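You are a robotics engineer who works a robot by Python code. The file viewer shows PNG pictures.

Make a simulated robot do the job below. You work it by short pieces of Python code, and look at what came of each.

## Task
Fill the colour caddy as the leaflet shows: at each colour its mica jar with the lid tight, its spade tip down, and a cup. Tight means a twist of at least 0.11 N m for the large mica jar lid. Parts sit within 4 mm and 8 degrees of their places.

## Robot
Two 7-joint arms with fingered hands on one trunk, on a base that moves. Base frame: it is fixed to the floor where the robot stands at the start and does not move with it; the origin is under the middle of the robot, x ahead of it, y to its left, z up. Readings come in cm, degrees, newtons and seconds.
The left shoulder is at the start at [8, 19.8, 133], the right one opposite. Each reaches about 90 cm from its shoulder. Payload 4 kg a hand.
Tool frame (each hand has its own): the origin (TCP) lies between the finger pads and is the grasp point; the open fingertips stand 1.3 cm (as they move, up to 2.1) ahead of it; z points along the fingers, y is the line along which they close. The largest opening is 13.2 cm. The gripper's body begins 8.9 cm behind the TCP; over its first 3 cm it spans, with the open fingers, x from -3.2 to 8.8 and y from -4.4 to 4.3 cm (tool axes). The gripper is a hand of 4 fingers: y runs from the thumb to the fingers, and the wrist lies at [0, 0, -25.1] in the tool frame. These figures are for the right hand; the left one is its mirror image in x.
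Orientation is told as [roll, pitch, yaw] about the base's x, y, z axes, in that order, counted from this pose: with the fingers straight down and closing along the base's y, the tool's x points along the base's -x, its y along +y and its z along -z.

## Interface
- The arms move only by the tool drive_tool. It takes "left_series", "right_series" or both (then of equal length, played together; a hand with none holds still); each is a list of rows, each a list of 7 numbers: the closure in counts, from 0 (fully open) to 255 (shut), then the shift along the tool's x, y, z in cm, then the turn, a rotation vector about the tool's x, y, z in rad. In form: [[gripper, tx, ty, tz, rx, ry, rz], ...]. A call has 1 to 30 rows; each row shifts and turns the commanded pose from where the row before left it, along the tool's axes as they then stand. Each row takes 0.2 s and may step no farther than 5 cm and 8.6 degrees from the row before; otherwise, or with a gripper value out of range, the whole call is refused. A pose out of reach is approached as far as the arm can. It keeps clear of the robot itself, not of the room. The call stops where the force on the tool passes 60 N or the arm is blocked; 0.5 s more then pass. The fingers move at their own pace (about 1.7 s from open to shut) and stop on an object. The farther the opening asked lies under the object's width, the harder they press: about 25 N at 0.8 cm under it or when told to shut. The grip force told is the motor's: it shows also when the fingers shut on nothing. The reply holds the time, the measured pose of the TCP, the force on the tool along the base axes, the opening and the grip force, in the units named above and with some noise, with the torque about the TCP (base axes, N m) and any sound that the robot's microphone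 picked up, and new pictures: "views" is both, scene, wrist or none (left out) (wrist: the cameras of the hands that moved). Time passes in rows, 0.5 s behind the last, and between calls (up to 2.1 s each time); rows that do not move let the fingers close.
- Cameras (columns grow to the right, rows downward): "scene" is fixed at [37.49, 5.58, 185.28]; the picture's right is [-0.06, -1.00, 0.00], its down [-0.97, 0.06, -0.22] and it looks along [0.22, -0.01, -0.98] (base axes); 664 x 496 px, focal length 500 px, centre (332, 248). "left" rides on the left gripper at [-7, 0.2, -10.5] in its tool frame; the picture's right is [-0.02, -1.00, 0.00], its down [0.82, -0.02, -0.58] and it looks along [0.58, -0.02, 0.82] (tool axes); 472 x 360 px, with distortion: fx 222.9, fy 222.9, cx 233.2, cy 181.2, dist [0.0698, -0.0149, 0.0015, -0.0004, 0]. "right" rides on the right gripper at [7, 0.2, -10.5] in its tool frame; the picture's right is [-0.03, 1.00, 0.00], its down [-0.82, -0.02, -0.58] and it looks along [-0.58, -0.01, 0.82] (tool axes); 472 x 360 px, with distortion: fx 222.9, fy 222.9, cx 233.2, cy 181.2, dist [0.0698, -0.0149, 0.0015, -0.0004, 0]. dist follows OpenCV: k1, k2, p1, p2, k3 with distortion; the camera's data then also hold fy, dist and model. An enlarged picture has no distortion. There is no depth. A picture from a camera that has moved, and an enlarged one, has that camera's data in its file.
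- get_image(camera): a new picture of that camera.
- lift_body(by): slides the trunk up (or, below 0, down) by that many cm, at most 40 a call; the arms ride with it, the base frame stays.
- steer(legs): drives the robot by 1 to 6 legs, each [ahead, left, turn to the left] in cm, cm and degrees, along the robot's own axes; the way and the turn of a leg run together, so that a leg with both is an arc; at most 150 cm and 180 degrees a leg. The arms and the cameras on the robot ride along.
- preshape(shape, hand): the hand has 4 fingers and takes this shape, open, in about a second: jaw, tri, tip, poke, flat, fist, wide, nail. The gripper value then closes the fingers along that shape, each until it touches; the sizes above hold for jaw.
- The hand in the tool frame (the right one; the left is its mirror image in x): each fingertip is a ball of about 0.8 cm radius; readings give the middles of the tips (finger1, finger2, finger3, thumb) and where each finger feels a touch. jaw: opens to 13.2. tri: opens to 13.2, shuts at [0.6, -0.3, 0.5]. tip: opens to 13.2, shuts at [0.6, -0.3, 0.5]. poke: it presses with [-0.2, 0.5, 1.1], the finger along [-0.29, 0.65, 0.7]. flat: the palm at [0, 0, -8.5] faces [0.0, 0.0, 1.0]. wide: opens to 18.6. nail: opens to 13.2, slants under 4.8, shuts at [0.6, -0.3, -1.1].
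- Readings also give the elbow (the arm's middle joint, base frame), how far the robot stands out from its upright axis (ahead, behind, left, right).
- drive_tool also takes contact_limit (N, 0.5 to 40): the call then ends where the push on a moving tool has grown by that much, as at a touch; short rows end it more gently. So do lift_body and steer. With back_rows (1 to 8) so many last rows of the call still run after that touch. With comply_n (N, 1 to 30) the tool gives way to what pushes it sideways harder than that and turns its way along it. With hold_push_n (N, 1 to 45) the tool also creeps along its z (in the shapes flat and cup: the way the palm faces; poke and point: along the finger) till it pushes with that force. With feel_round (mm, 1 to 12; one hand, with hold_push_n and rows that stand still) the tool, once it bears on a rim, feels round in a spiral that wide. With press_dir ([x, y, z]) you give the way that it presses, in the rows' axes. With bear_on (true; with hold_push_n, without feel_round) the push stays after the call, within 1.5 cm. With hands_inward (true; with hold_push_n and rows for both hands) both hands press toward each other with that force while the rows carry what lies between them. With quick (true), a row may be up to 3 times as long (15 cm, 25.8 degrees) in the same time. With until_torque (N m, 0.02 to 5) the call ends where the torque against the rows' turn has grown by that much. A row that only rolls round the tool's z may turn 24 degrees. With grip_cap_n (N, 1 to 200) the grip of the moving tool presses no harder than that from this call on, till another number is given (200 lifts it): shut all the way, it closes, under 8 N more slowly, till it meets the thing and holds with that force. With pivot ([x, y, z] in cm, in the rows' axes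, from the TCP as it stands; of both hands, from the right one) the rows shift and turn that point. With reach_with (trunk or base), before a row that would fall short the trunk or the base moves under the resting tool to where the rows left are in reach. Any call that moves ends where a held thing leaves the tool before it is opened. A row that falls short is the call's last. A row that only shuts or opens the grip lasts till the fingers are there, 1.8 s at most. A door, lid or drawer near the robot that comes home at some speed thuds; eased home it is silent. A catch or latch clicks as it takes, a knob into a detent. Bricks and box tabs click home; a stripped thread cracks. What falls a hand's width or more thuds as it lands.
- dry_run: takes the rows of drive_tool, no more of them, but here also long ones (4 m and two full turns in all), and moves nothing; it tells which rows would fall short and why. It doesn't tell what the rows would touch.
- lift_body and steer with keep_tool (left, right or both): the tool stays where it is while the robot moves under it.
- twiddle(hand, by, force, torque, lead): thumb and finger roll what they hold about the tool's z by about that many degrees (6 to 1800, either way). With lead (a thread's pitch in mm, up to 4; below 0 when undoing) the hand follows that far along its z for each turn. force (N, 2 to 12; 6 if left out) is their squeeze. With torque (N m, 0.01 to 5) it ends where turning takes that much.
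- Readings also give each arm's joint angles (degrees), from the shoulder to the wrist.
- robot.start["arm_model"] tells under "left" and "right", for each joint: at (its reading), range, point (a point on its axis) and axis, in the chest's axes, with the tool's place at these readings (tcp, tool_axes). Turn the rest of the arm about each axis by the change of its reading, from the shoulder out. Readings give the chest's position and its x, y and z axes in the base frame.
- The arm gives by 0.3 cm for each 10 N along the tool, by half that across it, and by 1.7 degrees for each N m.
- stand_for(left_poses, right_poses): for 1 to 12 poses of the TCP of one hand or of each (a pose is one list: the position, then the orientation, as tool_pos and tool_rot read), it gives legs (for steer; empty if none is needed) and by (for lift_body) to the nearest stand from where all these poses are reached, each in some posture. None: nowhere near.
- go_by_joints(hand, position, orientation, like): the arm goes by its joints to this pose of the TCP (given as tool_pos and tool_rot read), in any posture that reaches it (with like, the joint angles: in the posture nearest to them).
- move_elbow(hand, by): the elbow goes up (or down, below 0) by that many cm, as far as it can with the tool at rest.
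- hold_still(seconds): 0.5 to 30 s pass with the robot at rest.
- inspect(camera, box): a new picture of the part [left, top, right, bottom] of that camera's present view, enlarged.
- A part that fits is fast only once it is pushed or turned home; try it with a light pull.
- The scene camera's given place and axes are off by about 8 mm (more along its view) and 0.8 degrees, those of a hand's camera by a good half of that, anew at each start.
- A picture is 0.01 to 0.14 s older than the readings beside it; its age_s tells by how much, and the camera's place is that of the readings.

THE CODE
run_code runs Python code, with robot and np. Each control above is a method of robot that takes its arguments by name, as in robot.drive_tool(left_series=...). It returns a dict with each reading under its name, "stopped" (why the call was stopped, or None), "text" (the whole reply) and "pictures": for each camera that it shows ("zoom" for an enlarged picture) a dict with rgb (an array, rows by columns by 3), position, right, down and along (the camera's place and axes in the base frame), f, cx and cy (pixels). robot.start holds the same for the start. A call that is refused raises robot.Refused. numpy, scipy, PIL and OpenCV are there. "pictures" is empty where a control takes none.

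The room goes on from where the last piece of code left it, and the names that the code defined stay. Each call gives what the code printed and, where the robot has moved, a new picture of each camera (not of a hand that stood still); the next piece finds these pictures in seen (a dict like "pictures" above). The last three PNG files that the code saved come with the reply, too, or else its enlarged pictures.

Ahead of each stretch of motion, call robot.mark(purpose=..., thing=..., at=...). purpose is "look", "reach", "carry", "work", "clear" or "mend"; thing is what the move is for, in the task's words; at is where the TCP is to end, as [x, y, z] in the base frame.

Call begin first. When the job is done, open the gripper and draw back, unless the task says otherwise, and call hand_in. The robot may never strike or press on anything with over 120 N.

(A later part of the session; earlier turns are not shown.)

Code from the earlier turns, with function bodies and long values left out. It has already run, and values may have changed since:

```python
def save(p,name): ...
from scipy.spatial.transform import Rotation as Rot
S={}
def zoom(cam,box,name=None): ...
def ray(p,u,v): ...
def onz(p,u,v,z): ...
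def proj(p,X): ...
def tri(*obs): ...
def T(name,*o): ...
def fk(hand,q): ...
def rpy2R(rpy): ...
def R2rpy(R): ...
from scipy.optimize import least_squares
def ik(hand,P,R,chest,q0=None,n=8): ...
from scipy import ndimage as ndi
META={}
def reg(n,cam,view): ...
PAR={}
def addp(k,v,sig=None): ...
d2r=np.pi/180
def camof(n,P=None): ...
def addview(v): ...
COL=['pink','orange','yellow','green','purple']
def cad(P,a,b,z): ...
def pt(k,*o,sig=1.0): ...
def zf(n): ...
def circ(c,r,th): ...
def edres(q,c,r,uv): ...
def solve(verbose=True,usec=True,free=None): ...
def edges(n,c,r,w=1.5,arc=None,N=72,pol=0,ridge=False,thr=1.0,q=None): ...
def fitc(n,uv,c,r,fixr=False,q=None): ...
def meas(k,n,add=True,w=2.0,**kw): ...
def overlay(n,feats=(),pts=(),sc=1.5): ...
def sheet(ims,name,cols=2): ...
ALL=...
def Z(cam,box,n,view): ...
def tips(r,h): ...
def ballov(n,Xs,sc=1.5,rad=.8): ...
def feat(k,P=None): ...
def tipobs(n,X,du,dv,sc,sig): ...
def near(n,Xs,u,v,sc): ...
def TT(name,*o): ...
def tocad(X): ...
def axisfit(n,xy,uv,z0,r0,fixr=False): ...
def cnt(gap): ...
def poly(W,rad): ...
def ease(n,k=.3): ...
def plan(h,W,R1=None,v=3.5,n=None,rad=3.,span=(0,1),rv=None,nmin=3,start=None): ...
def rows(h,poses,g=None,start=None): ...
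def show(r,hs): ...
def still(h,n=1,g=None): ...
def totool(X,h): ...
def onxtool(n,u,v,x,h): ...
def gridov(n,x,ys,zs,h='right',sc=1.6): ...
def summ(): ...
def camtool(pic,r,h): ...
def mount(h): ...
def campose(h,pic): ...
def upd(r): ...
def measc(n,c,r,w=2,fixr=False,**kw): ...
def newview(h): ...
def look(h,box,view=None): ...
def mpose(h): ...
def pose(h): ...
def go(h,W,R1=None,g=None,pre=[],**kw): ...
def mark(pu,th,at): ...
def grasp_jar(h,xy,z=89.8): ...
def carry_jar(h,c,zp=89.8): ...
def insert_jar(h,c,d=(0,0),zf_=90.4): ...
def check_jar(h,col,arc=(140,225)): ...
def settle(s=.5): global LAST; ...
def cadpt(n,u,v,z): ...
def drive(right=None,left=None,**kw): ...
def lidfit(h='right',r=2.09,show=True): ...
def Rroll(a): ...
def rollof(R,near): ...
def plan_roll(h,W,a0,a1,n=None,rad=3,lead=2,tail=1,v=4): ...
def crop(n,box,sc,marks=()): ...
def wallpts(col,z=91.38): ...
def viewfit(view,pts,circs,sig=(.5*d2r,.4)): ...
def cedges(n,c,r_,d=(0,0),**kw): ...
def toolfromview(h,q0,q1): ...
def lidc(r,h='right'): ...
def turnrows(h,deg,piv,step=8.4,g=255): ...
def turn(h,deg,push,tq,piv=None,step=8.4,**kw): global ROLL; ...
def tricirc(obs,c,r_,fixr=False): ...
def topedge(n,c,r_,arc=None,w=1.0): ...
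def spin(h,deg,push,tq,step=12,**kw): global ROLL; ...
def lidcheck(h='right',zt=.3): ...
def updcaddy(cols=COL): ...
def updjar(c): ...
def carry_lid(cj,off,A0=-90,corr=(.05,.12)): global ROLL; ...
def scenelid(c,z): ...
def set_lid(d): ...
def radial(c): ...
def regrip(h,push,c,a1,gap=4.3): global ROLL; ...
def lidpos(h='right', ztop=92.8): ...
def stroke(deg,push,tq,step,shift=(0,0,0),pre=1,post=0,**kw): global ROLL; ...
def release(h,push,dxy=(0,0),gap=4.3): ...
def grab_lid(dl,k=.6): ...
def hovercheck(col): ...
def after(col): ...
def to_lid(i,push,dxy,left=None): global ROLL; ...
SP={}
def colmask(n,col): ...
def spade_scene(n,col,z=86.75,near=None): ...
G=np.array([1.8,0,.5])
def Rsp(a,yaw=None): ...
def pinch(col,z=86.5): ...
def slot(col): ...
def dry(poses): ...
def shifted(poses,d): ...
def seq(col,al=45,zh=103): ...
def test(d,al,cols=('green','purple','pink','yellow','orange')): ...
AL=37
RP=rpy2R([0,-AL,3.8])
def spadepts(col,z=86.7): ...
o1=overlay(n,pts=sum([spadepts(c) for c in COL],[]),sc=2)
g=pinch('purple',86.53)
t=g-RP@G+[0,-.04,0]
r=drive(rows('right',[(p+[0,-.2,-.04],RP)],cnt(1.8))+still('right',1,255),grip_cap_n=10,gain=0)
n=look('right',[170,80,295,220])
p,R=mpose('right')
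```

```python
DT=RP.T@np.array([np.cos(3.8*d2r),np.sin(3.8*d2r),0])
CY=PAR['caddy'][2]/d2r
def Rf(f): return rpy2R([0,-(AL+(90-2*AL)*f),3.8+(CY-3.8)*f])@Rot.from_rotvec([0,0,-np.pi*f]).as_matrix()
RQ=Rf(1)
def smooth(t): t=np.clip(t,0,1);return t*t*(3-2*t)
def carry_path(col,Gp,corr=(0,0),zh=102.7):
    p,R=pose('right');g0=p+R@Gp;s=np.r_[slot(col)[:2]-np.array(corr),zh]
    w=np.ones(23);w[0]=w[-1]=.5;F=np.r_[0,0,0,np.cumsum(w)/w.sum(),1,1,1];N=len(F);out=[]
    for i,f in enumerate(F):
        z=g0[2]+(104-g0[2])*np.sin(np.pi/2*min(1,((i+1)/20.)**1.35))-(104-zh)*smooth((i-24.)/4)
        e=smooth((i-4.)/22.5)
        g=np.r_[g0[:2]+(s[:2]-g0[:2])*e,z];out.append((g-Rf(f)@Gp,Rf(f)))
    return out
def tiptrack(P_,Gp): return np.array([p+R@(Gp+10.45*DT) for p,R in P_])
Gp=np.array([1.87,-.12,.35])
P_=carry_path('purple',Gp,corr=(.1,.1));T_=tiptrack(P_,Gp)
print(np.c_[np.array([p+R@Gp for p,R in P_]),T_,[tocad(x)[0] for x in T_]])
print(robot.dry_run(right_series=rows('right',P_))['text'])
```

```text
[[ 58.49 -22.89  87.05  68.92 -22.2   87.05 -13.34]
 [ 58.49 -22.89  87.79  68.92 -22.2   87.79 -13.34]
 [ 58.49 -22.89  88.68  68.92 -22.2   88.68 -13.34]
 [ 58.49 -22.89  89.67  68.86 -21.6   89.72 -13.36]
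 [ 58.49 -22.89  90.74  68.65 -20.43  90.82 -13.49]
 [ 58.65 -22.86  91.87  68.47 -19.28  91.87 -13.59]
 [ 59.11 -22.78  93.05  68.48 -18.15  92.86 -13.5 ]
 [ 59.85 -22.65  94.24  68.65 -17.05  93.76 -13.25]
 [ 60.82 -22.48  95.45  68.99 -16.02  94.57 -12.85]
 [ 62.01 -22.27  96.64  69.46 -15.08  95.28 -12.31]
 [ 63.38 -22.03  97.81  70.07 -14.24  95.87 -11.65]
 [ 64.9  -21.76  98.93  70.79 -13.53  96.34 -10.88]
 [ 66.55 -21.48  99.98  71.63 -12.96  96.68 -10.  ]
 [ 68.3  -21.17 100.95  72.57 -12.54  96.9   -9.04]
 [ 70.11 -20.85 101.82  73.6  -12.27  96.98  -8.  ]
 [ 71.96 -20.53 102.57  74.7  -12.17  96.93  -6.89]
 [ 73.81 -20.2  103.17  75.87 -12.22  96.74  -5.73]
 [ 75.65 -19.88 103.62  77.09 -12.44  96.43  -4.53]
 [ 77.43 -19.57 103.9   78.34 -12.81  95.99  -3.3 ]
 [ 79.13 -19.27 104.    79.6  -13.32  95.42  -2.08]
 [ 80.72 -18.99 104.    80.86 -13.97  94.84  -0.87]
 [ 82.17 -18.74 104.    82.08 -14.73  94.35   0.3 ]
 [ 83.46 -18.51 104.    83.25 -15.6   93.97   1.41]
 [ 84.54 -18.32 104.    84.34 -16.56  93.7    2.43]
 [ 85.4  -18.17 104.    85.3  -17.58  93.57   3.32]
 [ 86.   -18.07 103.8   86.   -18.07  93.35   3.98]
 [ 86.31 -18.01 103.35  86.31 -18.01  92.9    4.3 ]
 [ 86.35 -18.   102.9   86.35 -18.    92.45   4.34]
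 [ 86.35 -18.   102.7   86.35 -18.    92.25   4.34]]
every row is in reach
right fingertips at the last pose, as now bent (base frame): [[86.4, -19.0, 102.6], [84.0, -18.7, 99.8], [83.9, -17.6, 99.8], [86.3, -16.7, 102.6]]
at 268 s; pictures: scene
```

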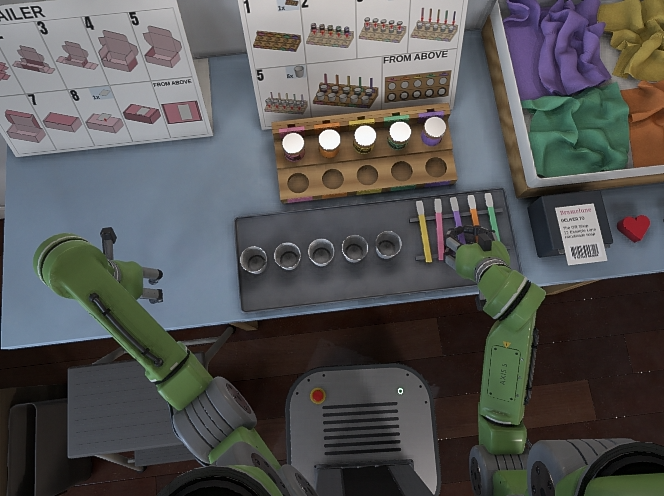

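```python
mark('carry','purple spade',np.r_[slot('purple')[:2],96.8]-RQ@Gp)
r=drive(rows('right',P_));print(r['right_fingertips'])
def slotpts(col): return wallpts(col)[4:]
def spade_model(p,R,Gp):
    d=R@DT;y=R[:,1];g=p+R@Gp;nrm=np.cross(y,d)
    return [g+d*s+y*w for s,ww in((7.42,.6),(10.45,.55)) for w in(-ww,ww)]
def slotlook(col,Gp):
    p,R=mpose('right');v=newview('right');S['tmp']=robot.get_image(camera='right')['pictures']['right'];reg('tmp','right',v)
    u,w=proj(camof('tmp'),slot(col))[0];n=look('right',[u-50,w-40,u+50,w+36],v)
    u,w=proj(camof('s0'),slot(col)+[0,0,2])[0];s=look('scene',[u-30,w-25,u+30,w+20])
    sheet([overlay(n,pts=wallpts(col)+spade_model(p,R,Gp),sc=2),overlay(s,pts=slotpts(col)+spade_model(p,R,Gp),sc=1.4)],'a.png');return n,s
n,s=slotlook('purple',Gp)
```

```text
right t 274.3 pos [84.98, -18.09, 101.37] rot [0.0, 53.0, -175.9] F [0.4, -0.1, -0.6] T [0.0, -0.01, 0.02] gap 1.12 grip 9.6 q [-4.5, 3.9, 49.0, 72.3, 154.7, 85.7, -114.6]
  | right_touch: [[1.83, 0.49, 0.46], -, -, [1.91, -0.69, 0.38]]
  | right joints allow a turn about the tool's z of: [290.0, -60.0]
  meas right [ 84.98 -18.04 101.17] [  -0.08   52.89 -176.09] err [ 0.02  0.18 -0.25] [0.04 0.12 0.03]
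[[1.79, 0.9, 0.38], [-1.83, 0.6, 0.26], [-1.81, -0.65, 0.28], [1.9, -1.28, 0.4]]
at 274 s; pictures: scene, right, a.png
```

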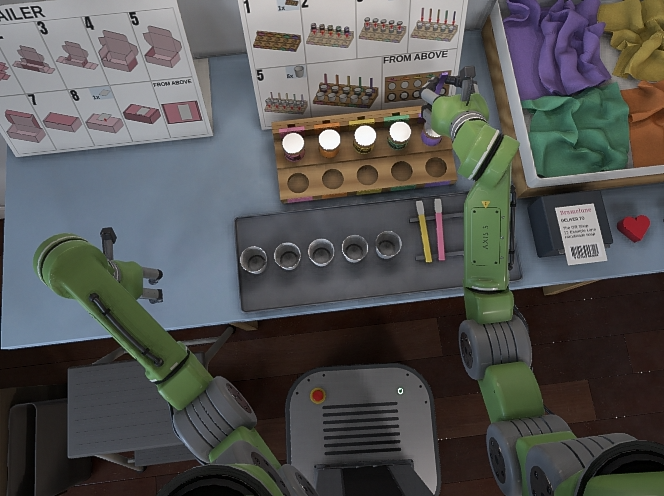

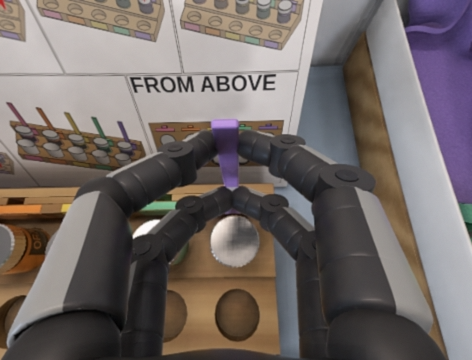

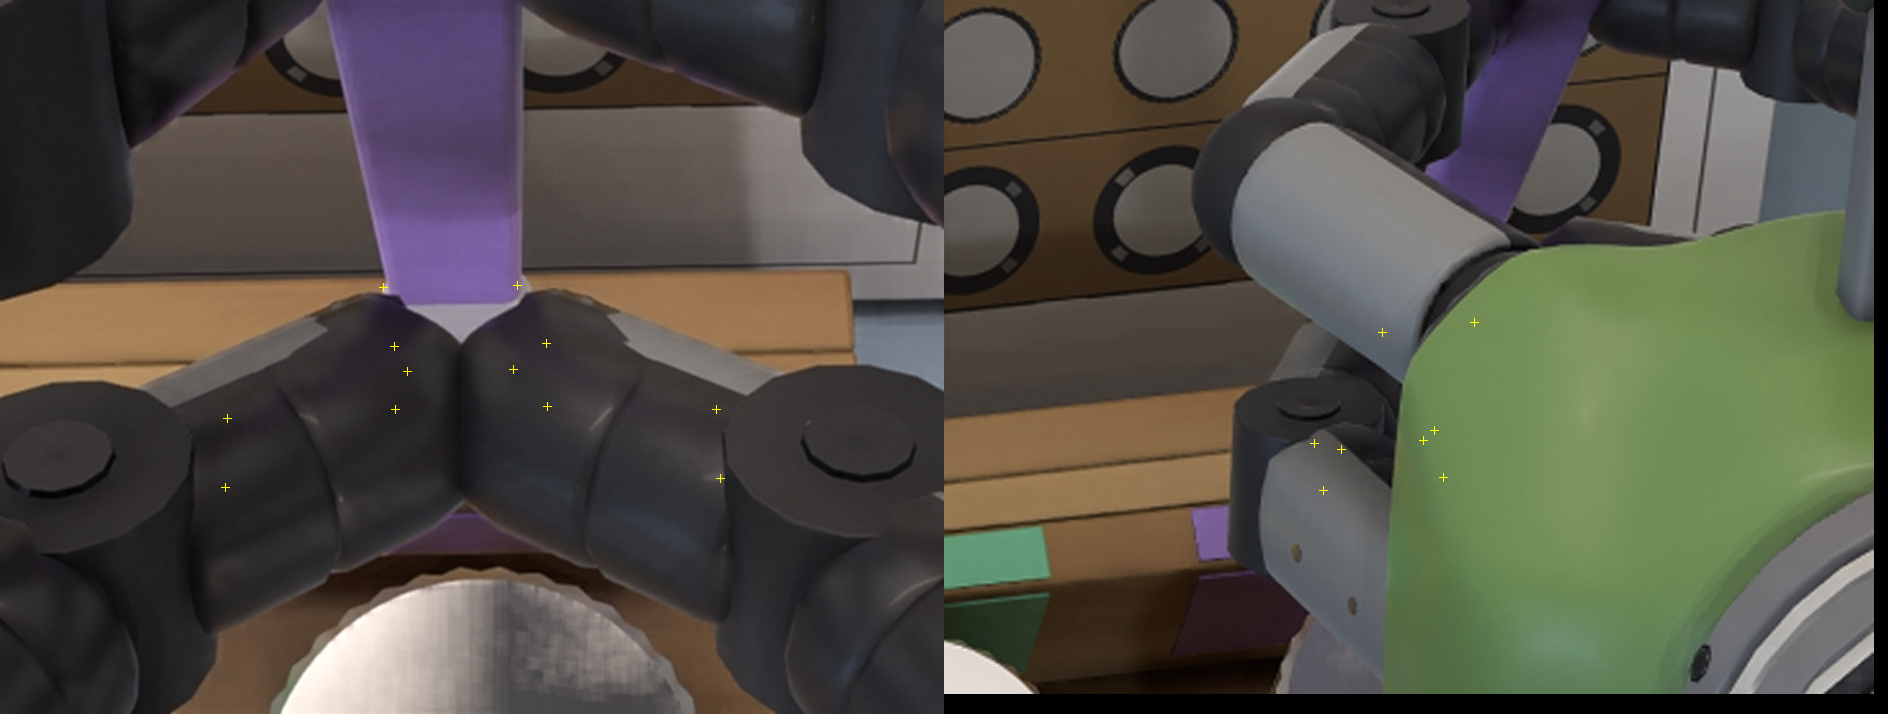

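```python
vS=META[n][1];addview(vS)
na=look('right',[0,180,120,270],vS);nb=look('right',[130,165,300,293],vS);nc=look('right',[150,270,290,360],vS);nd=look('right',[180,105,280,200],vS)
p,R=mpose('right')
def handlepts(g,d,y):
    nrm=np.cross(y,d)
    if nrm@(R[:,2])>0: nrm=-nrm
    return [g+d*s+y*w+nrm*.25 for s in(-2.55,7.45) for w in(-.6,.6)]
sheet([overlay(na,ALL[:10],wallpts('yellow')+wallpts('orange'),sc=1.9),overlay(nb,[],wallpts('green')+wallpts('purple'),sc=1.9),overlay(nc,ALL[5:10],sc=1.9),overlay(nd,[],handlepts(p+R@Gp,R@DT,R[:,1]),sc=1.9)],'a.png')
meas('hf_purple',nc,pol=1,add=False,w=4)
```

```text
hf_purple z193 d [-0.11 -0.15] r 2.22 n 72 72 rms 0.09
at 274 s; pictures: a.png
```

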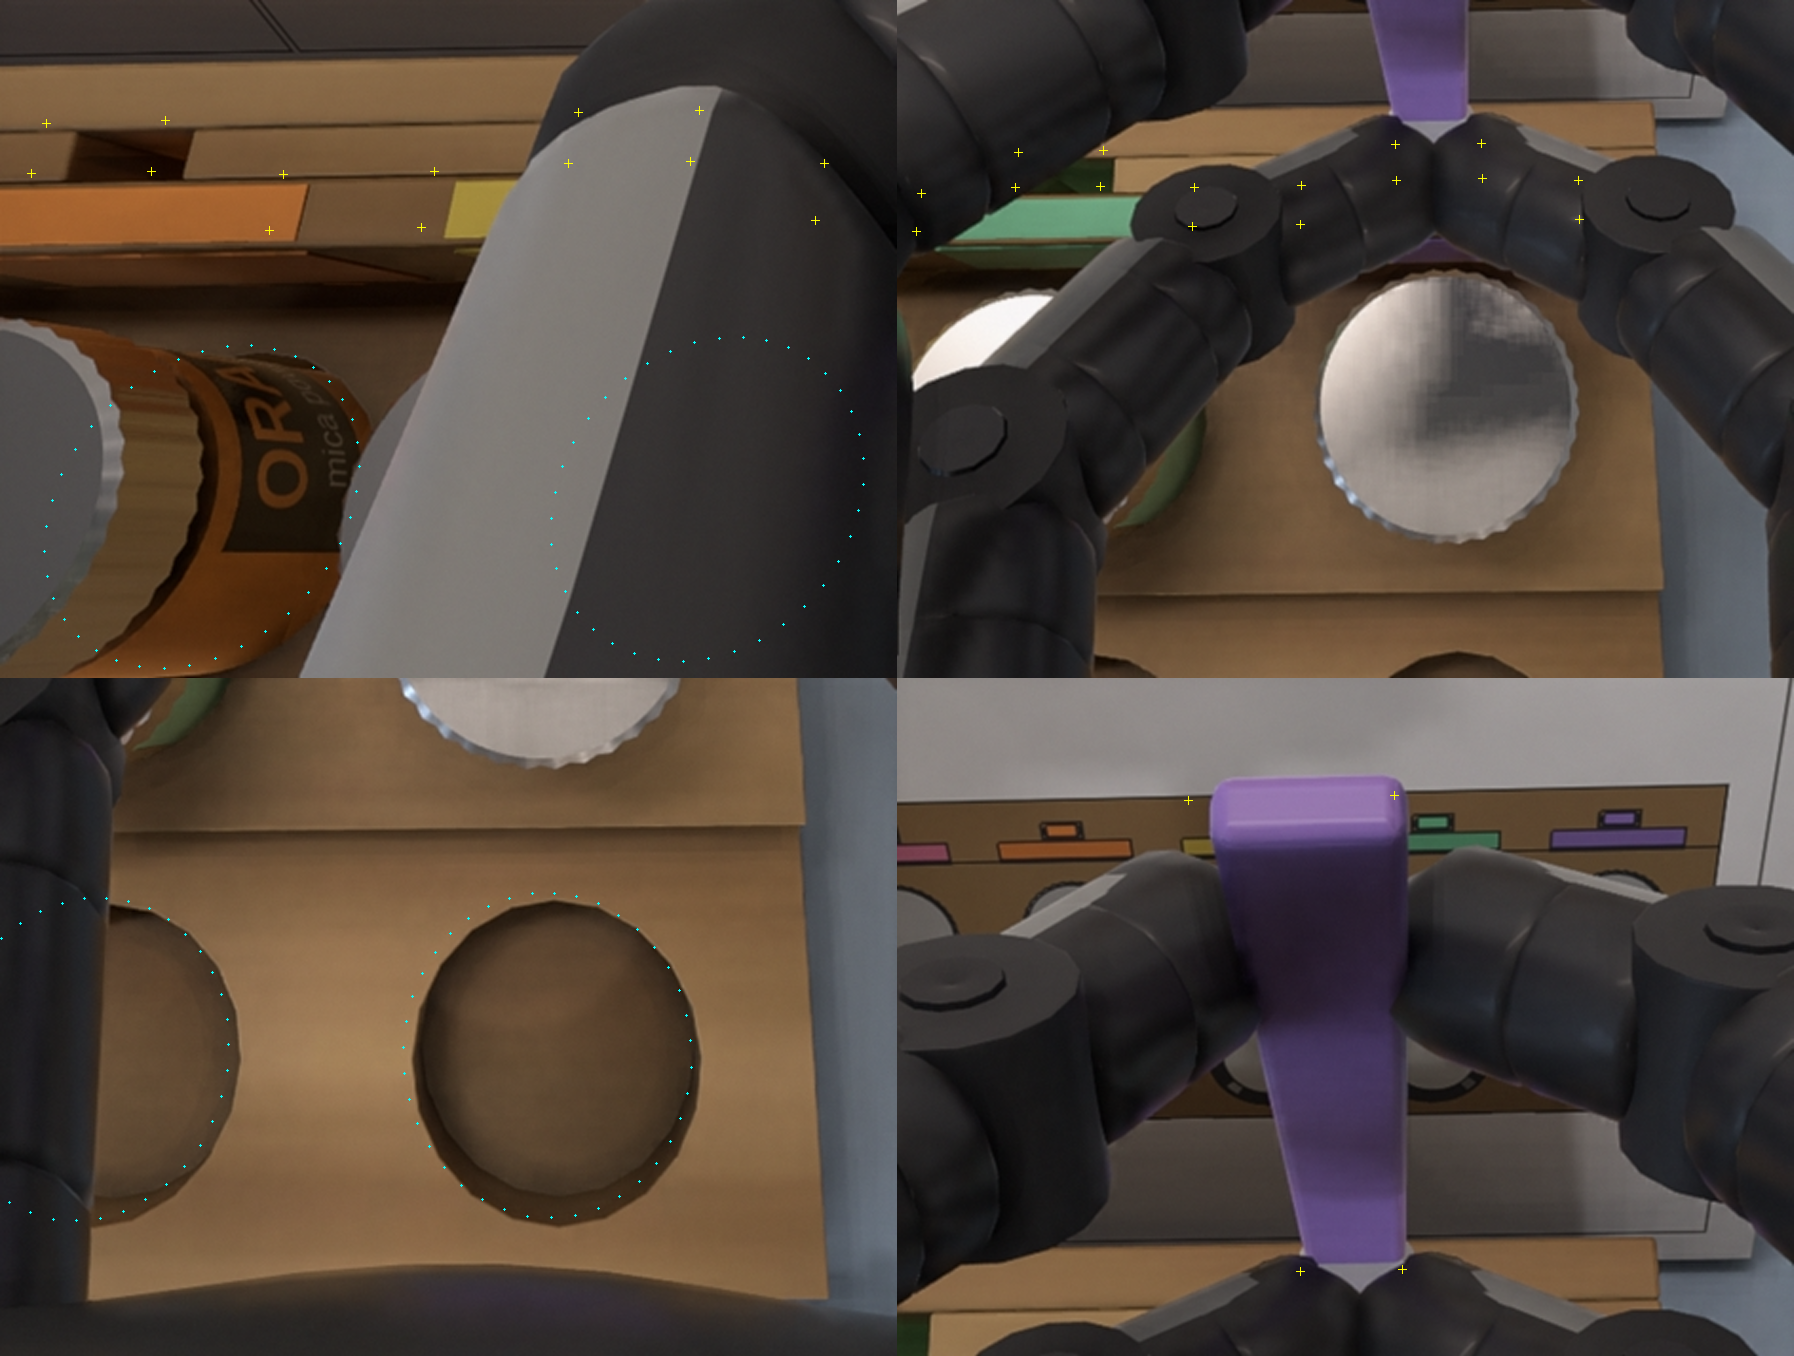

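```python
Wo,Wy,Wg=wallpts('orange'),wallpts('yellow'),wallpts('green');k=1.9
pts=[(na,Wo[6],78/k,132/k),(na,Wo[7],194/k,129/k),(na,Wo[5],183/k,179/k),(na,Wo[4],66/k,181/k),(na,Wo[3],309/k,184/k),(na,Wo[1],295/k,240/k),(na,Wy[2],455/k,182/k),(na,Wy[0],444/k,239/k),(nb,Wg[7],217/k,159/k),(nb,Wg[5],216/k,192/k)]
ci=[cedges(nc,*feat('hf_purple'),(-.11,-.15),pol=1)]
q0=camof(nd);viewfit(vS,pts,ci,sig=(.3*d2r,.3));q1=camof(nd);pv,Rv=toolfromview('right',q0,q1);print(pv-mpose('right')[0],R2rpy(Rv))
print('wall corner',tocad(onz(camof(nb),756/k,104/k,91.38)),tocad(onz(camof('sz1'),535*664/664,91,91.38)))
def spadefit(n,pv,Rv,end,wend,joint,wj):
    q=camof(n)
    def geo(x):
        g=pv+Rv@(Gp+x[:3]);Q=Rv@Rot.from_rotvec(x[3]*np.array([0,1,0])+x[4]*np.cross([0,1,0],DT)).as_matrix();d=Q@DT;y=Q[:,1];nrm=np.cross(y,d)
        if nrm@Rv[:,2]>0: nrm=-nrm
        return g,d,y,nrm
    def f(x):
        g,d,y,nrm=geo(x);e=g-2.6*d;j=g+7.4*d+.25*nrm
        W=lambda c:np.linalg.norm(np.diff(proj(q,[c-.6*y,c+.6*y]),axis=0))
        return np.r_[(proj(q,e)[0]-end)/1.5,(proj(q,j)[0]-joint)/1.,(W(e+.1*d)-wend)/2,(W(j)-wj)/2,x[:3]/.15,x[3:]/(3*d2r)]
    s_=least_squares(f,np.zeros(5));g,d,y,nrm=geo(s_.x);print('spade in hand',s_.x[:3],s_.x[3:]/d2r,'res',s_.fun[:6])
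    return g,d
def report(col,g,d):
    s0=tocad(slot(col));tip=tocad(g+10.42*d)-s0;j=tocad(g+7.4*d)-s0;dd=(tip-j)/3.02
    print('tip - slot',tip,'joint - slot',j,'lean (a,b) deg',np.degrees(dd[:2]));return tip,j
g,d=spadefit(nd,pv,Rv,np.array([1309.5-897,809-678])/k,197/k,np.array([1355-897,1262-678])/k,103/k);tip,j=report('purple',g,d)
sheet([overlay(na,ALL[:10],wallpts('yellow')+wallpts('orange'),sc=1.5),overlay(nb,[],wallpts('green')+wallpts('purple'),sc=1.5)],'a.png')
```

```text
measc z193 [ 75.34 -18.81  87.68] r 2.22 n 72 72
view [ 0.09 -0.38 -0.1 ] [-0.02 -0.14 -0.11] cost 4.356740142770147
[0.11 0.1  0.15] [  -0.62   52.99 -176.31]
wall corner [  5.68 -18.34  91.38] [  5.23 -18.25  91.38]
spade in hand [-0.24  0.08  0.03] [2.16 0.35] res [-0.06 -0.14 -0.01  0.    1.05 -0.53]
tip - slot [0.31 0.23 0.6 ] joint - slot [0.2  0.19 3.62] lean (a,b) deg [2.15 0.74]
at 274 s; pictures: a.png
```

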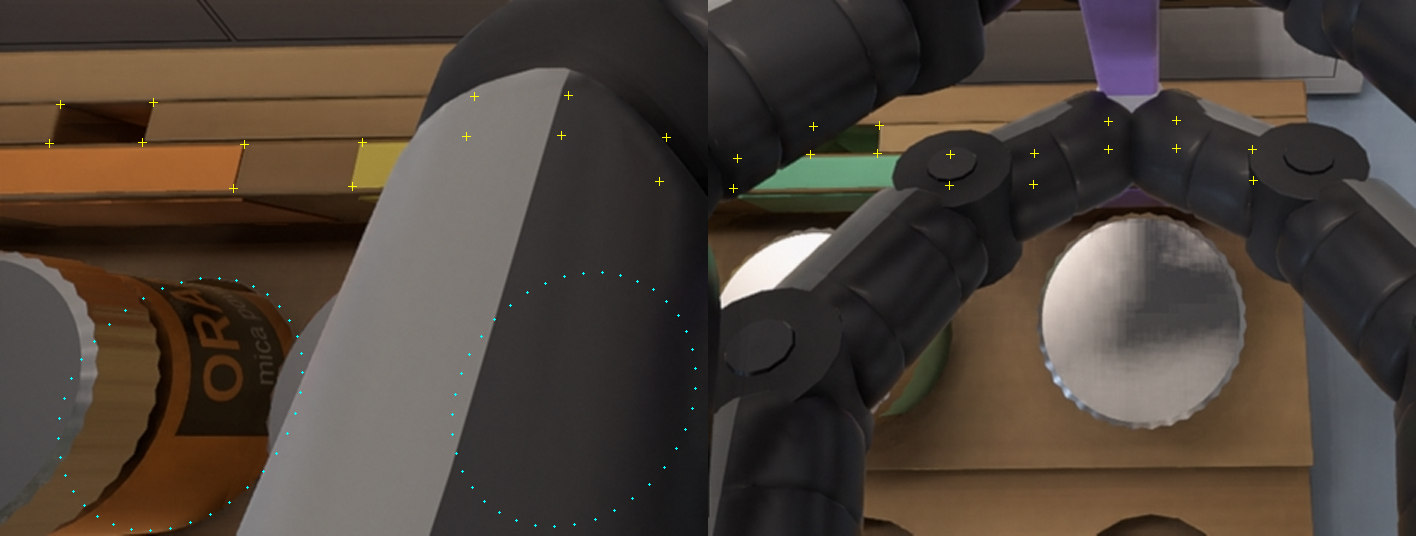

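```python
def insert_spade(col,g,d,pv,depth=4.85,extra=(0,0)):
    p,R=pose('right');j=g+7.4*d
    ax=np.cross(d,[0,0,-1]);Q=Rot.from_rotvec(ax).as_matrix()
    jt=np.r_[slot(col)[:2]+np.array(extra),j[2]]
    p1=p+(jt+Q@(pv-j)-pv);R1=Q@R
    dz=(j[2]-3.02)-(91.38-depth)
    P_=[(p+(p1-p)*.6,Rot.from_rotvec(ax*.6).as_matrix()@R),(p1-[0,0,.1],R1)]+[(p1-[0,0,.1+(dz-.1)*e],R1) for e in ease(11,.15)]
    r=drive(rows('right',P_),contact_limit=2.5,gain=0);print('went down',p[2]-mpose('right')[0][2],'of',dz,r['right_fingertips']);return r
r=insert_spade('purple',g,d,pv)
n,s=slotlook('purple',Gp)
```

```text
right t 277.4 pos [84.99, -18.28, 95.99] rot [1.3, 50.9, -174.9] F [-0.9, -0.7, -0.3] T [-0.03, 0.0, -0.01] gap 0.99 grip 10.2 q [-4.5, 3.1, 44.7, 70.7, 156.5, 79.7, -112.8]
  | right_touch: [[1.91, 0.41, 0.41], -, -, [1.85, -0.8, 0.52]]
  | right joints allow a turn about the tool's z of: [280.0, -60.0]
  meas right [ 85.11 -18.2   95.95] [   1.23   50.89 -175.04] err [ 0.1   0.08 -0.  ] [-0.05 -0.08  0.03]
went down 5.3928569198534575 of 5.445626946253981 [[1.79, 0.9, 0.38], [-1.83, 0.6, 0.26], [-1.81, -0.65, 0.28], [1.92, -1.32, 0.55]]
at 277 s; pictures: scene, right, a.png
```

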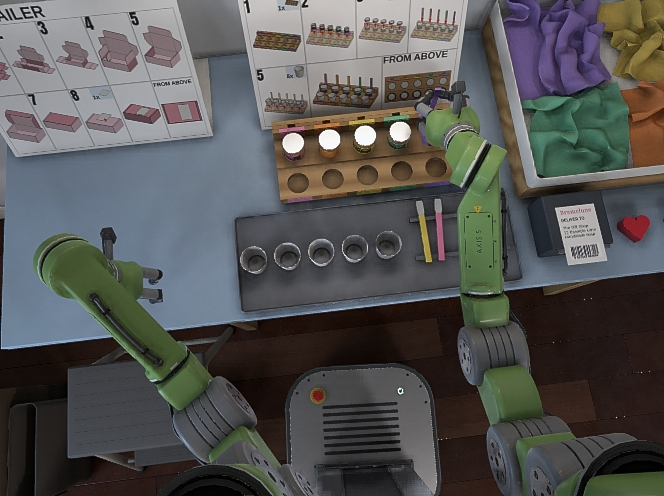

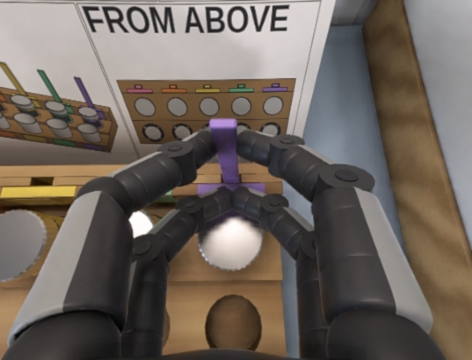

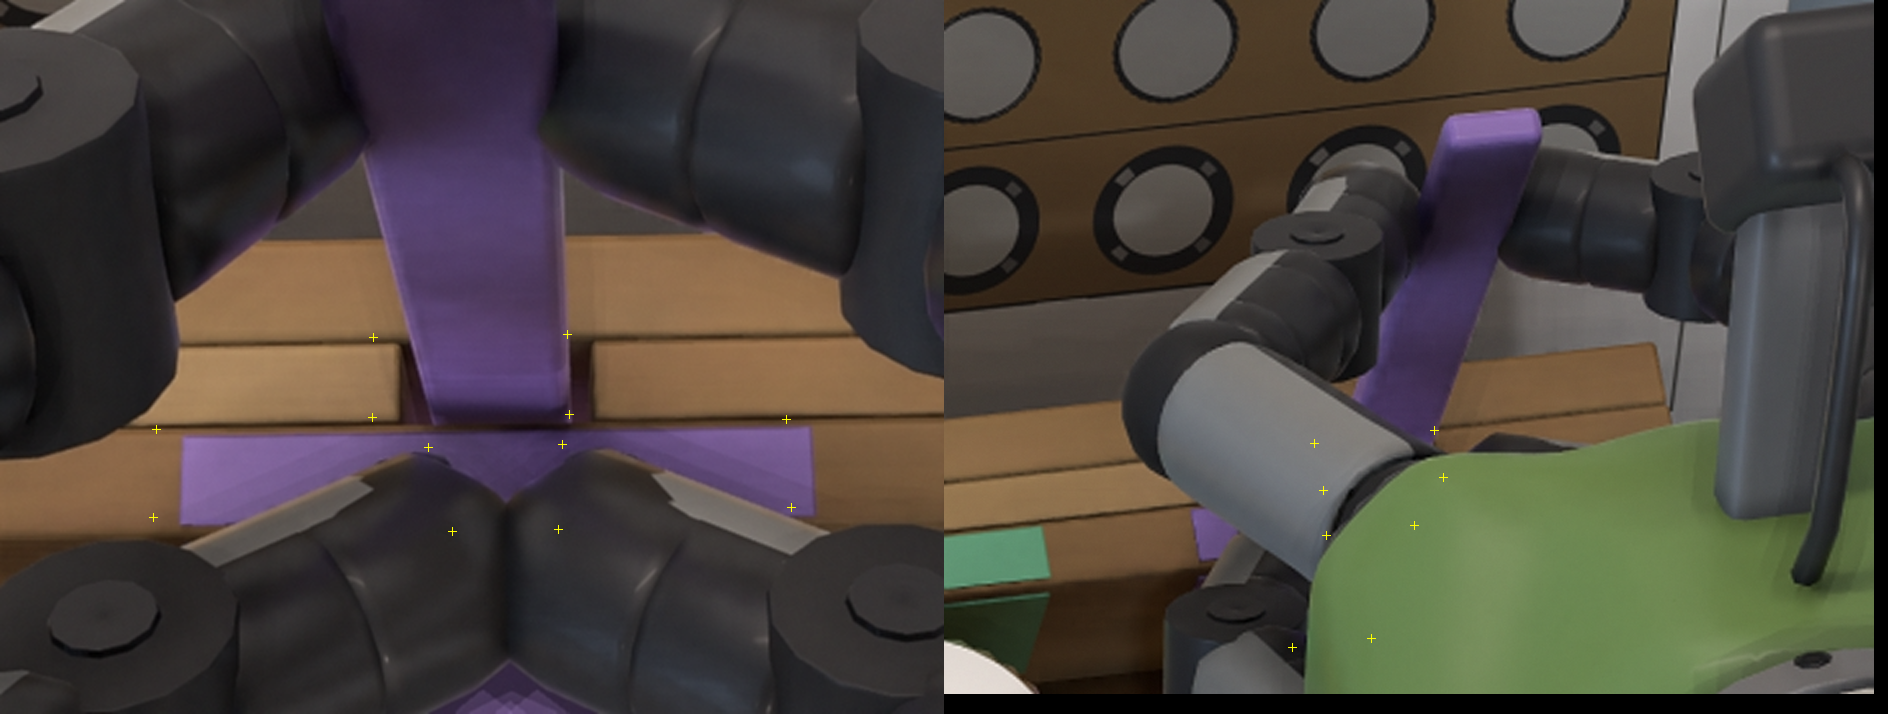

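```python
def remeasure(col):
    c=SP[col][0];u,v=proj(camof('s0'),np.r_[c,86.75])[0];n=look('scene',[u-45,v-42,u+45,v+30]);o=SP[col];SP[col]=spade_scene(n,col);print('  moved',SP[col][0]-o[0]);return n
def to_spade(col,prev):
    p,R=pose('right')
    mark('clear',prev+' spade',p-R[:,2]*4)
    r=drive(still('right',1,cnt(2.3)),gain=.3);p,R=pose('right')
    c,a,L,W=SP[col];yaw=np.degrees(np.arctan2(a[1],a[0]));Rp=rpy2R([0,-AL,yaw])
    t=pinch(col,88.3)-Rp@G
    mark('reach',col+' spade',t-[0,0,1.8])
    b=p-R[:,2]*4.5+[0,0,.3]
    pts,s_=poly([p,b,np.r_[b[:2]*.45+t[:2]*.55,98.5],t+[0,0,4.5],t],[2,4,2.5])
    w=np.ones(23);w[0]=w[-1]=.5;F=1-np.r_[0,0,0,np.cumsum(w)/w.sum(),1,1];N=len(F)
    dR0=Rot.from_matrix(R@RQ.T).as_rotvec();dR1=Rot.from_matrix(Rp@RP.T).as_rotvec();P_=[]
    for i,(e,f) in enumerate(zip(ease(N,.1),F)):
        Rr=Rot.from_rotvec(dR0*max(0,1-i/4.)+dR1*(1-f)).as_matrix()@Rf(f)
        P_.append((np.array([np.interp(e*s_[-1],s_,pts[:,k]) for k in range(3)]),Rr))
    r=drive(rows('right',P_,[cnt(2.3)]*5+[cnt(1.95)]*(N-5)),gain=.5);print(t)
    n=look('right',[170,60,295,200]);return n,Rp
def spade_wrist(n,col,z=86.78):
    # centre line of the handle in a wrist picture
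    m=colmask(n,col);lab,k=ndi.label(m);sz=ndi.sum(m,lab,range(1,k+1));m=lab==(1+np.argmax(sz));q=camof(n);X=[]
    vs=np.nonzero(m.any(1))[0]
    for v in vs[int(.2*len(vs)):int(.95*len(vs))]:
        u=np.nonzero(m[v])[0];A=onz(q,u[0],v+.5,z-.1);B=onz(q,u[-1]+1,v+.5,z-.1);w=np.linalg.norm(A-B)
        if 1.05<w<1.4: X.append((A+B)[:2]/2)
    X=np.array(X);k=np.polyfit(X[:,0],X[:,1],1);p,R=mpose('right');g=p+R@G
    print('handle yaw %.2f'%np.degrees(np.arctan(k[0])),'y off from pinch %.2f'%(np.polyval(k,g[0])-g[1]),len(X));return np.polyval(k,g[0])-g[1]
remeasure('yellow');remeasure('pink')
n,Rp=to_spade('yellow','purple');dy=spade_wrist(n,'yellow')
u,w=proj(camof('s0'),slot('purple')+[0,0,3])[0];s=look('scene',[u-40,w-30,u+40,w+30])
sheet([overlay(n,pts=spadepts('yellow',86.78),sc=1.5),overlay(s,pts=[slot('purple')+[0,0,7.7]],sc=1.1)],'a.png')
```

```text
yellow mid [ 60.6  -15.21] yaw 3.84 L 9.96 W 1.20 end [ 55.64 -15.54] joint [ 65.57 -14.87]
  moved [-0.   -0.01]
pink mid [ 60.83 -18.26] yaw -1.97 L 9.98 W 1.24 end [ 55.84 -18.09] joint [ 65.81 -18.44]
  moved [0.   0.51]
right t 278.9 pos [84.99, -18.28, 96.02] rot [1.3, 50.9, -174.9] F [0.2, 0.8, 0.2] T [-0.03, -0.02, 0.01] gap 2.24 grip 0.1 q [-4.5, 3.1, 44.7, 70.7, 156.5, 79.7, -112.8]
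  | left_mean force: [-0.01, 0.16, 0.02]
  | right_mean force: [0.08, 0.09, -0.08]
  | right joints allow a turn about the tool's z of: [280.0, -60.0]
  meas right [ 85.11 -18.19  95.98] [   1.24   50.92 -175.03] err [0.1  0.08 0.03] [-0.05 -0.11  0.04]
right t 284.8 pos [59.29, -15.16, 89.83] rot [0.0, -36.9, 3.9] F [0.1, 0.3, 0.0] T [0.0, -0.01, -0.04] gap 1.95 grip 0.0 q [-16.0, -28.5, 34.2, 120.6, 137.7, 109.2, 64.5]
  | right joints allow a turn about the tool's z of: [110.0, -250.0]
  meas right [ 59.45 -15.32  89.63] [ -0.08 -36.87   3.95] err [ 0.14 -0.03 -0.15] [-0.08  0.12  0.06]
[ 59.31 -15.29  89.78]
handle yaw 3.88 y off from pinch -0.03 168
at 285 s; pictures: scene, right, a.png
```

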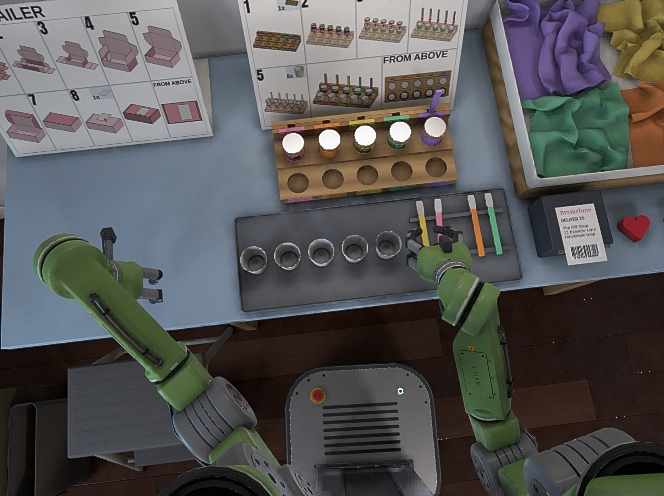

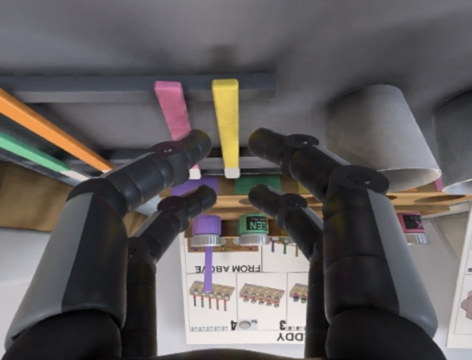

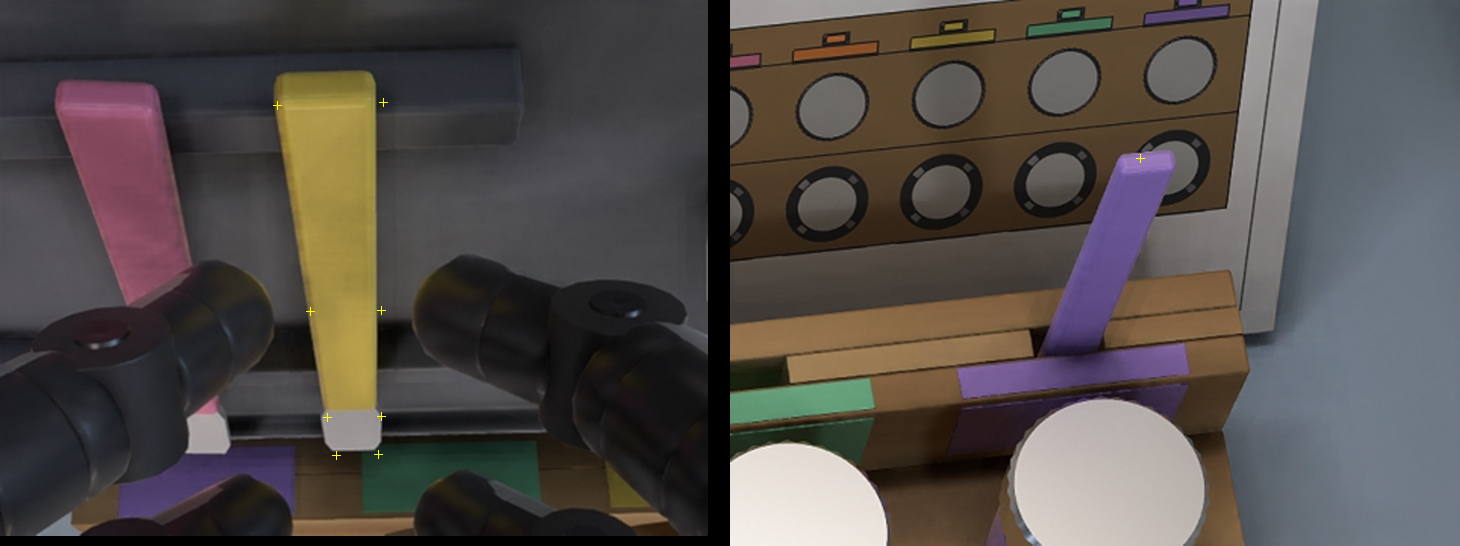

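```python
def grab_spade(col,Rp,dy,gap=1.5,bias=.12):
    global Gp
    p,R=pose('right');t=pinch(col,86.58)-Rp@G;t[1]=p[1]+dy+bias+(t[0]-p[0])*.066
    r=go('right',[t+[0,0,1.1],t],Rp,cnt(gap),n=4,rad=.5,gain=0,contact_limit=3)
    assert not r['stopped']
    r=drive(still('right',1,255),grip_cap_n=10,gain=0);T=np.array(r['right_fingertips']);print(T)
    Gp=np.array([1.87,(T[0,1]+T[3,1])/2,.35]);assert 1.9<T[0,1]-T[3,1]<2.7
    n=look('right',[170,80,295,220]);return n
n=grab_spade('yellow',Rp,dy)
sheet([overlay(n,pts=spadepts('yellow',86.78)+spadepts('pink',86.78),sc=1.5)],'a.png',1)
```

```text
right t 286.0 pos [59.18, -15.19, 88.0] rot [0.1, -36.9, 4.0] F [0.1, 1.0, 0.4] T [-0.05, 0.01, -0.01] gap 1.38 grip 0.1 q [-15.9, -28.8, 31.5, 120.4, 139.8, 105.0, 66.9]
  | right joints allow a turn about the tool's z of: [100.0, -250.0]
  meas right [ 59.25 -15.24  88.01] [  0.03 -36.91   3.97] err [-0.06 -0.01 -0.05] [0.02 0.09 0.15]
right t 286.9 pos [59.19, -15.19, 88.03] rot [0.0, -36.9, 4.0] F [0.0, 0.8, -0.8] T [0.0, -0.02, 0.01] gap 0.46 grip 9.1 q [-15.9, -28.8, 31.5, 120.4, 139.8, 105.0, 66.9]
  | left_mean force: [0.1, -0.02, -0.18]
  | right_mean force: [0.08, -0.02, -0.1]
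  | right_touch: [[1.95, 0.56, 0.46], -, -, [1.86, -0.62, 0.43]]
  | right joints allow a turn about the tool's z of: [100.0, -250.0]
  meas right [ 59.25 -15.24  88.05] [ -0.01 -36.95   4.01] err [-0.06 -0.02 -0.02] [-0.01  0.05  0.17]
[[ 1.75  1.32  0.46]
 [-1.81  0.7   0.47]
 [-1.76 -0.64  0.64]
 [ 1.75 -1.17  0.54]]
at 287 s; pictures: scene, right, a.png
```

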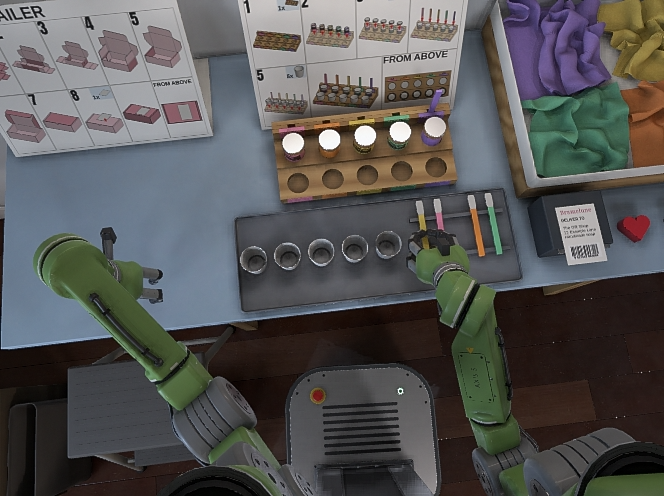

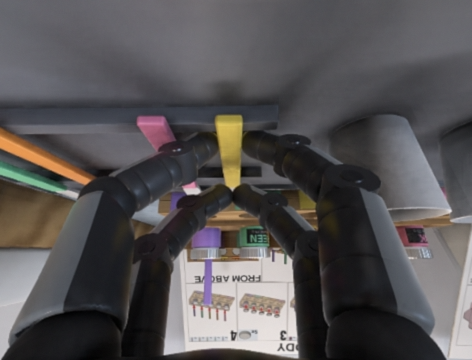

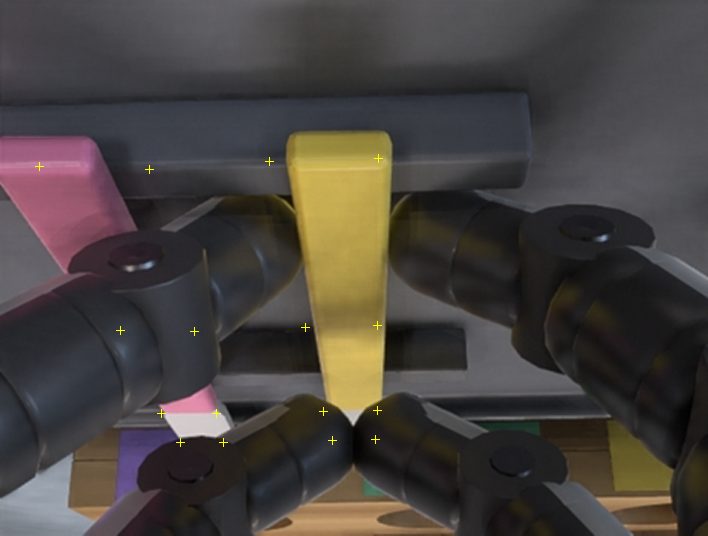

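```python
print(Gp,G,DT,SP)
print(pose('right'))
```

```text
[1.87 0.08 0.35] [1.8 0.  0.5] [-0.8  0.   0.6] {'yellow': (array([ 60.6 , -15.21]), array([1.  , 0.07]), np.float64(9.956049149038858), np.float64(1.1953714548024592)), 'pink': (array([ 60.83, -18.26]), array([ 1.  , -0.03]), np.float64(9.979628771671358), np.float64(1.239295256280907)), 'purple': (array([ 61.06, -22.36]), array([1.  , 0.07]), np.float64(10.00169954353284), np.float64(1.275325128339342)), 'orange': (array([ 61.31, -25.95]), array([1.  , 0.07]), np.float64(9.966809421918335), np.float64(1.2682384292700533)), 'green': (array([ 61.53, -29.53]), array([1.  , 0.07]), np.float64(9.985155889133619), np.float64(1.2893960364433368))}
(array([ 59.31, -15.23,  88.06]), array([[-0.8 , -0.07,  0.6 ],
       [-0.05,  1.  ,  0.04],
       [-0.6 , -0.  , -0.8 ]]))
at 287 s; pictures: none, as the robot has not moved
```

```python
P_=carry_path('yellow',Gp,corr=(.25,.2))
tt=tiptrack(P_,Gp)
for (p,R),t in zip(P_,tt): print(np.round(p,1),np.round(t,1))
print(slot('purple'),slot('yellow'))
```

```text
[ 59.3 -15.2  88.5] [ 68.5 -14.5  87.1]
[ 59.3 -15.2  89.3] [ 68.5 -14.5  87.9]
[ 59.3 -15.2  90.2] [ 68.5 -14.5  88.8]
[ 59.3 -15.1  91.2] [ 68.4 -13.9  89.8]
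[ 59.2 -14.8  92.2] [ 68.2 -12.8  90.9]
[ 59.3 -14.5  93.3] [ 68.  -11.6  91.9]
[ 59.6 -14.1  94.4] [ 68.  -10.3  92.9]
[ 60.2 -13.6  95.6] [68.2 -9.1 93.8]
[ 61.  -13.   96.7] [68.5 -7.8 94.6]
[ 62.  -12.3  97.7] [68.9 -6.6 95.3]
[ 63.2 -11.6  98.7] [69.5 -5.4 95.9]
[ 64.5 -10.9  99.7] [70.2 -4.4 96.4]
[ 65.9 -10.1 100.6] [71.  -3.4 96.7]
[ 67.4  -9.3 101.4] [71.9 -2.6 96.9]
[ 68.9  -8.6 102. ] [72.8 -1.9 97. ]
[ 70.6  -7.9 102.6] [73.9 -1.3 96.9]
[ 72.2  -7.2 103. ] [75.  -0.9 96.7]
[ 73.8  -6.5 103.2] [76.2 -0.7 96.4]
[ 75.4  -6.  103.3] [77.4 -0.7 96. ]
[ 77.   -5.4 103.3] [78.6 -0.8 95.4]
[ 78.4  -5.  103.1] [79.9 -1.  94.8]
[ 79.8  -4.6 103. ] [81.  -1.5 94.3]
[ 81.   -4.3 102.9] [82.2 -2.  94. ]
[ 82.   -4.1 102.8] [83.2 -2.7 93.7]
[ 82.9  -4.  102.7] [84.2 -3.5 93.6]
[ 83.5  -3.9 102.5] [84.9 -3.9 93.3]
[ 83.8  -3.8 102.1] [85.2 -3.8 92.9]
[ 83.8  -3.8 101.6] [85.2 -3.7 92.5]
[ 83.8  -3.8 101.4] [85.2 -3.7 92.2]
[ 86.45 -17.9   91.38] [85.46 -3.55 91.38]
at 287 s; pictures: none, as the robot has not moved
```

```python
col='yellow'
mark('carry',col+' spade',np.r_[slot(col)[:2],96.8]-RQ@Gp)
r=drive(rows('right',P_));print(r['right_fingertips'],r['stopped'])
n,s=slotlook(col,Gp)
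vS=META[n][1];addview(vS)
za=look('right',[0,180,120,270],vS);zb=look('right',[130,165,300,293],vS);zc=look('right',[150,270,290,360],vS);zd=look('right',[180,105,280,200],vS);ze=look('right',[350,180,472,270],vS)
print(n,s,za,zb,zc,zd,ze)
sheet([overlay(za,pts=wallpts('orange'),sc=2),overlay(ze,pts=wallpts('green'),sc=2)],'b.png')
p,R=mpose('right')
sheet([overlay(zd,sc=2),overlay(zc,feats=['hf_yellow'],sc=2)],'c.png')
```

```text
right t 293.2 pos [83.65, -3.67, 101.43] rot [0.1, 53.0, -176.0] F [0.6, 0.5, 0.3] T [0.01, -0.01, -0.01] gap 0.52 grip 10.0 q [-22.9, 5.9, 53.1, 62.8, 139.8, 84.2, -97.4]
  | right_touch: [[1.82, 0.73, 0.46], -, -, [1.73, -0.44, 0.46]]
  | right joints allow a turn about the tool's z of: [270.0, -80.0]
  meas right [ 83.58  -3.57 101.44] [   0.05   52.99 -176.01] err [-0.23  0.19  0.02] [-0.03  0.01 -0.01]
[[1.81, 1.21, 0.48], [-1.75, 0.59, 0.43], [-1.81, -0.52, 0.37], [1.85, -1.16, 0.5]] None
z202 z203 z204 z205 z206 z207 z208
at 293 s; pictures: scene, right, a.png, b.png, c.png
```

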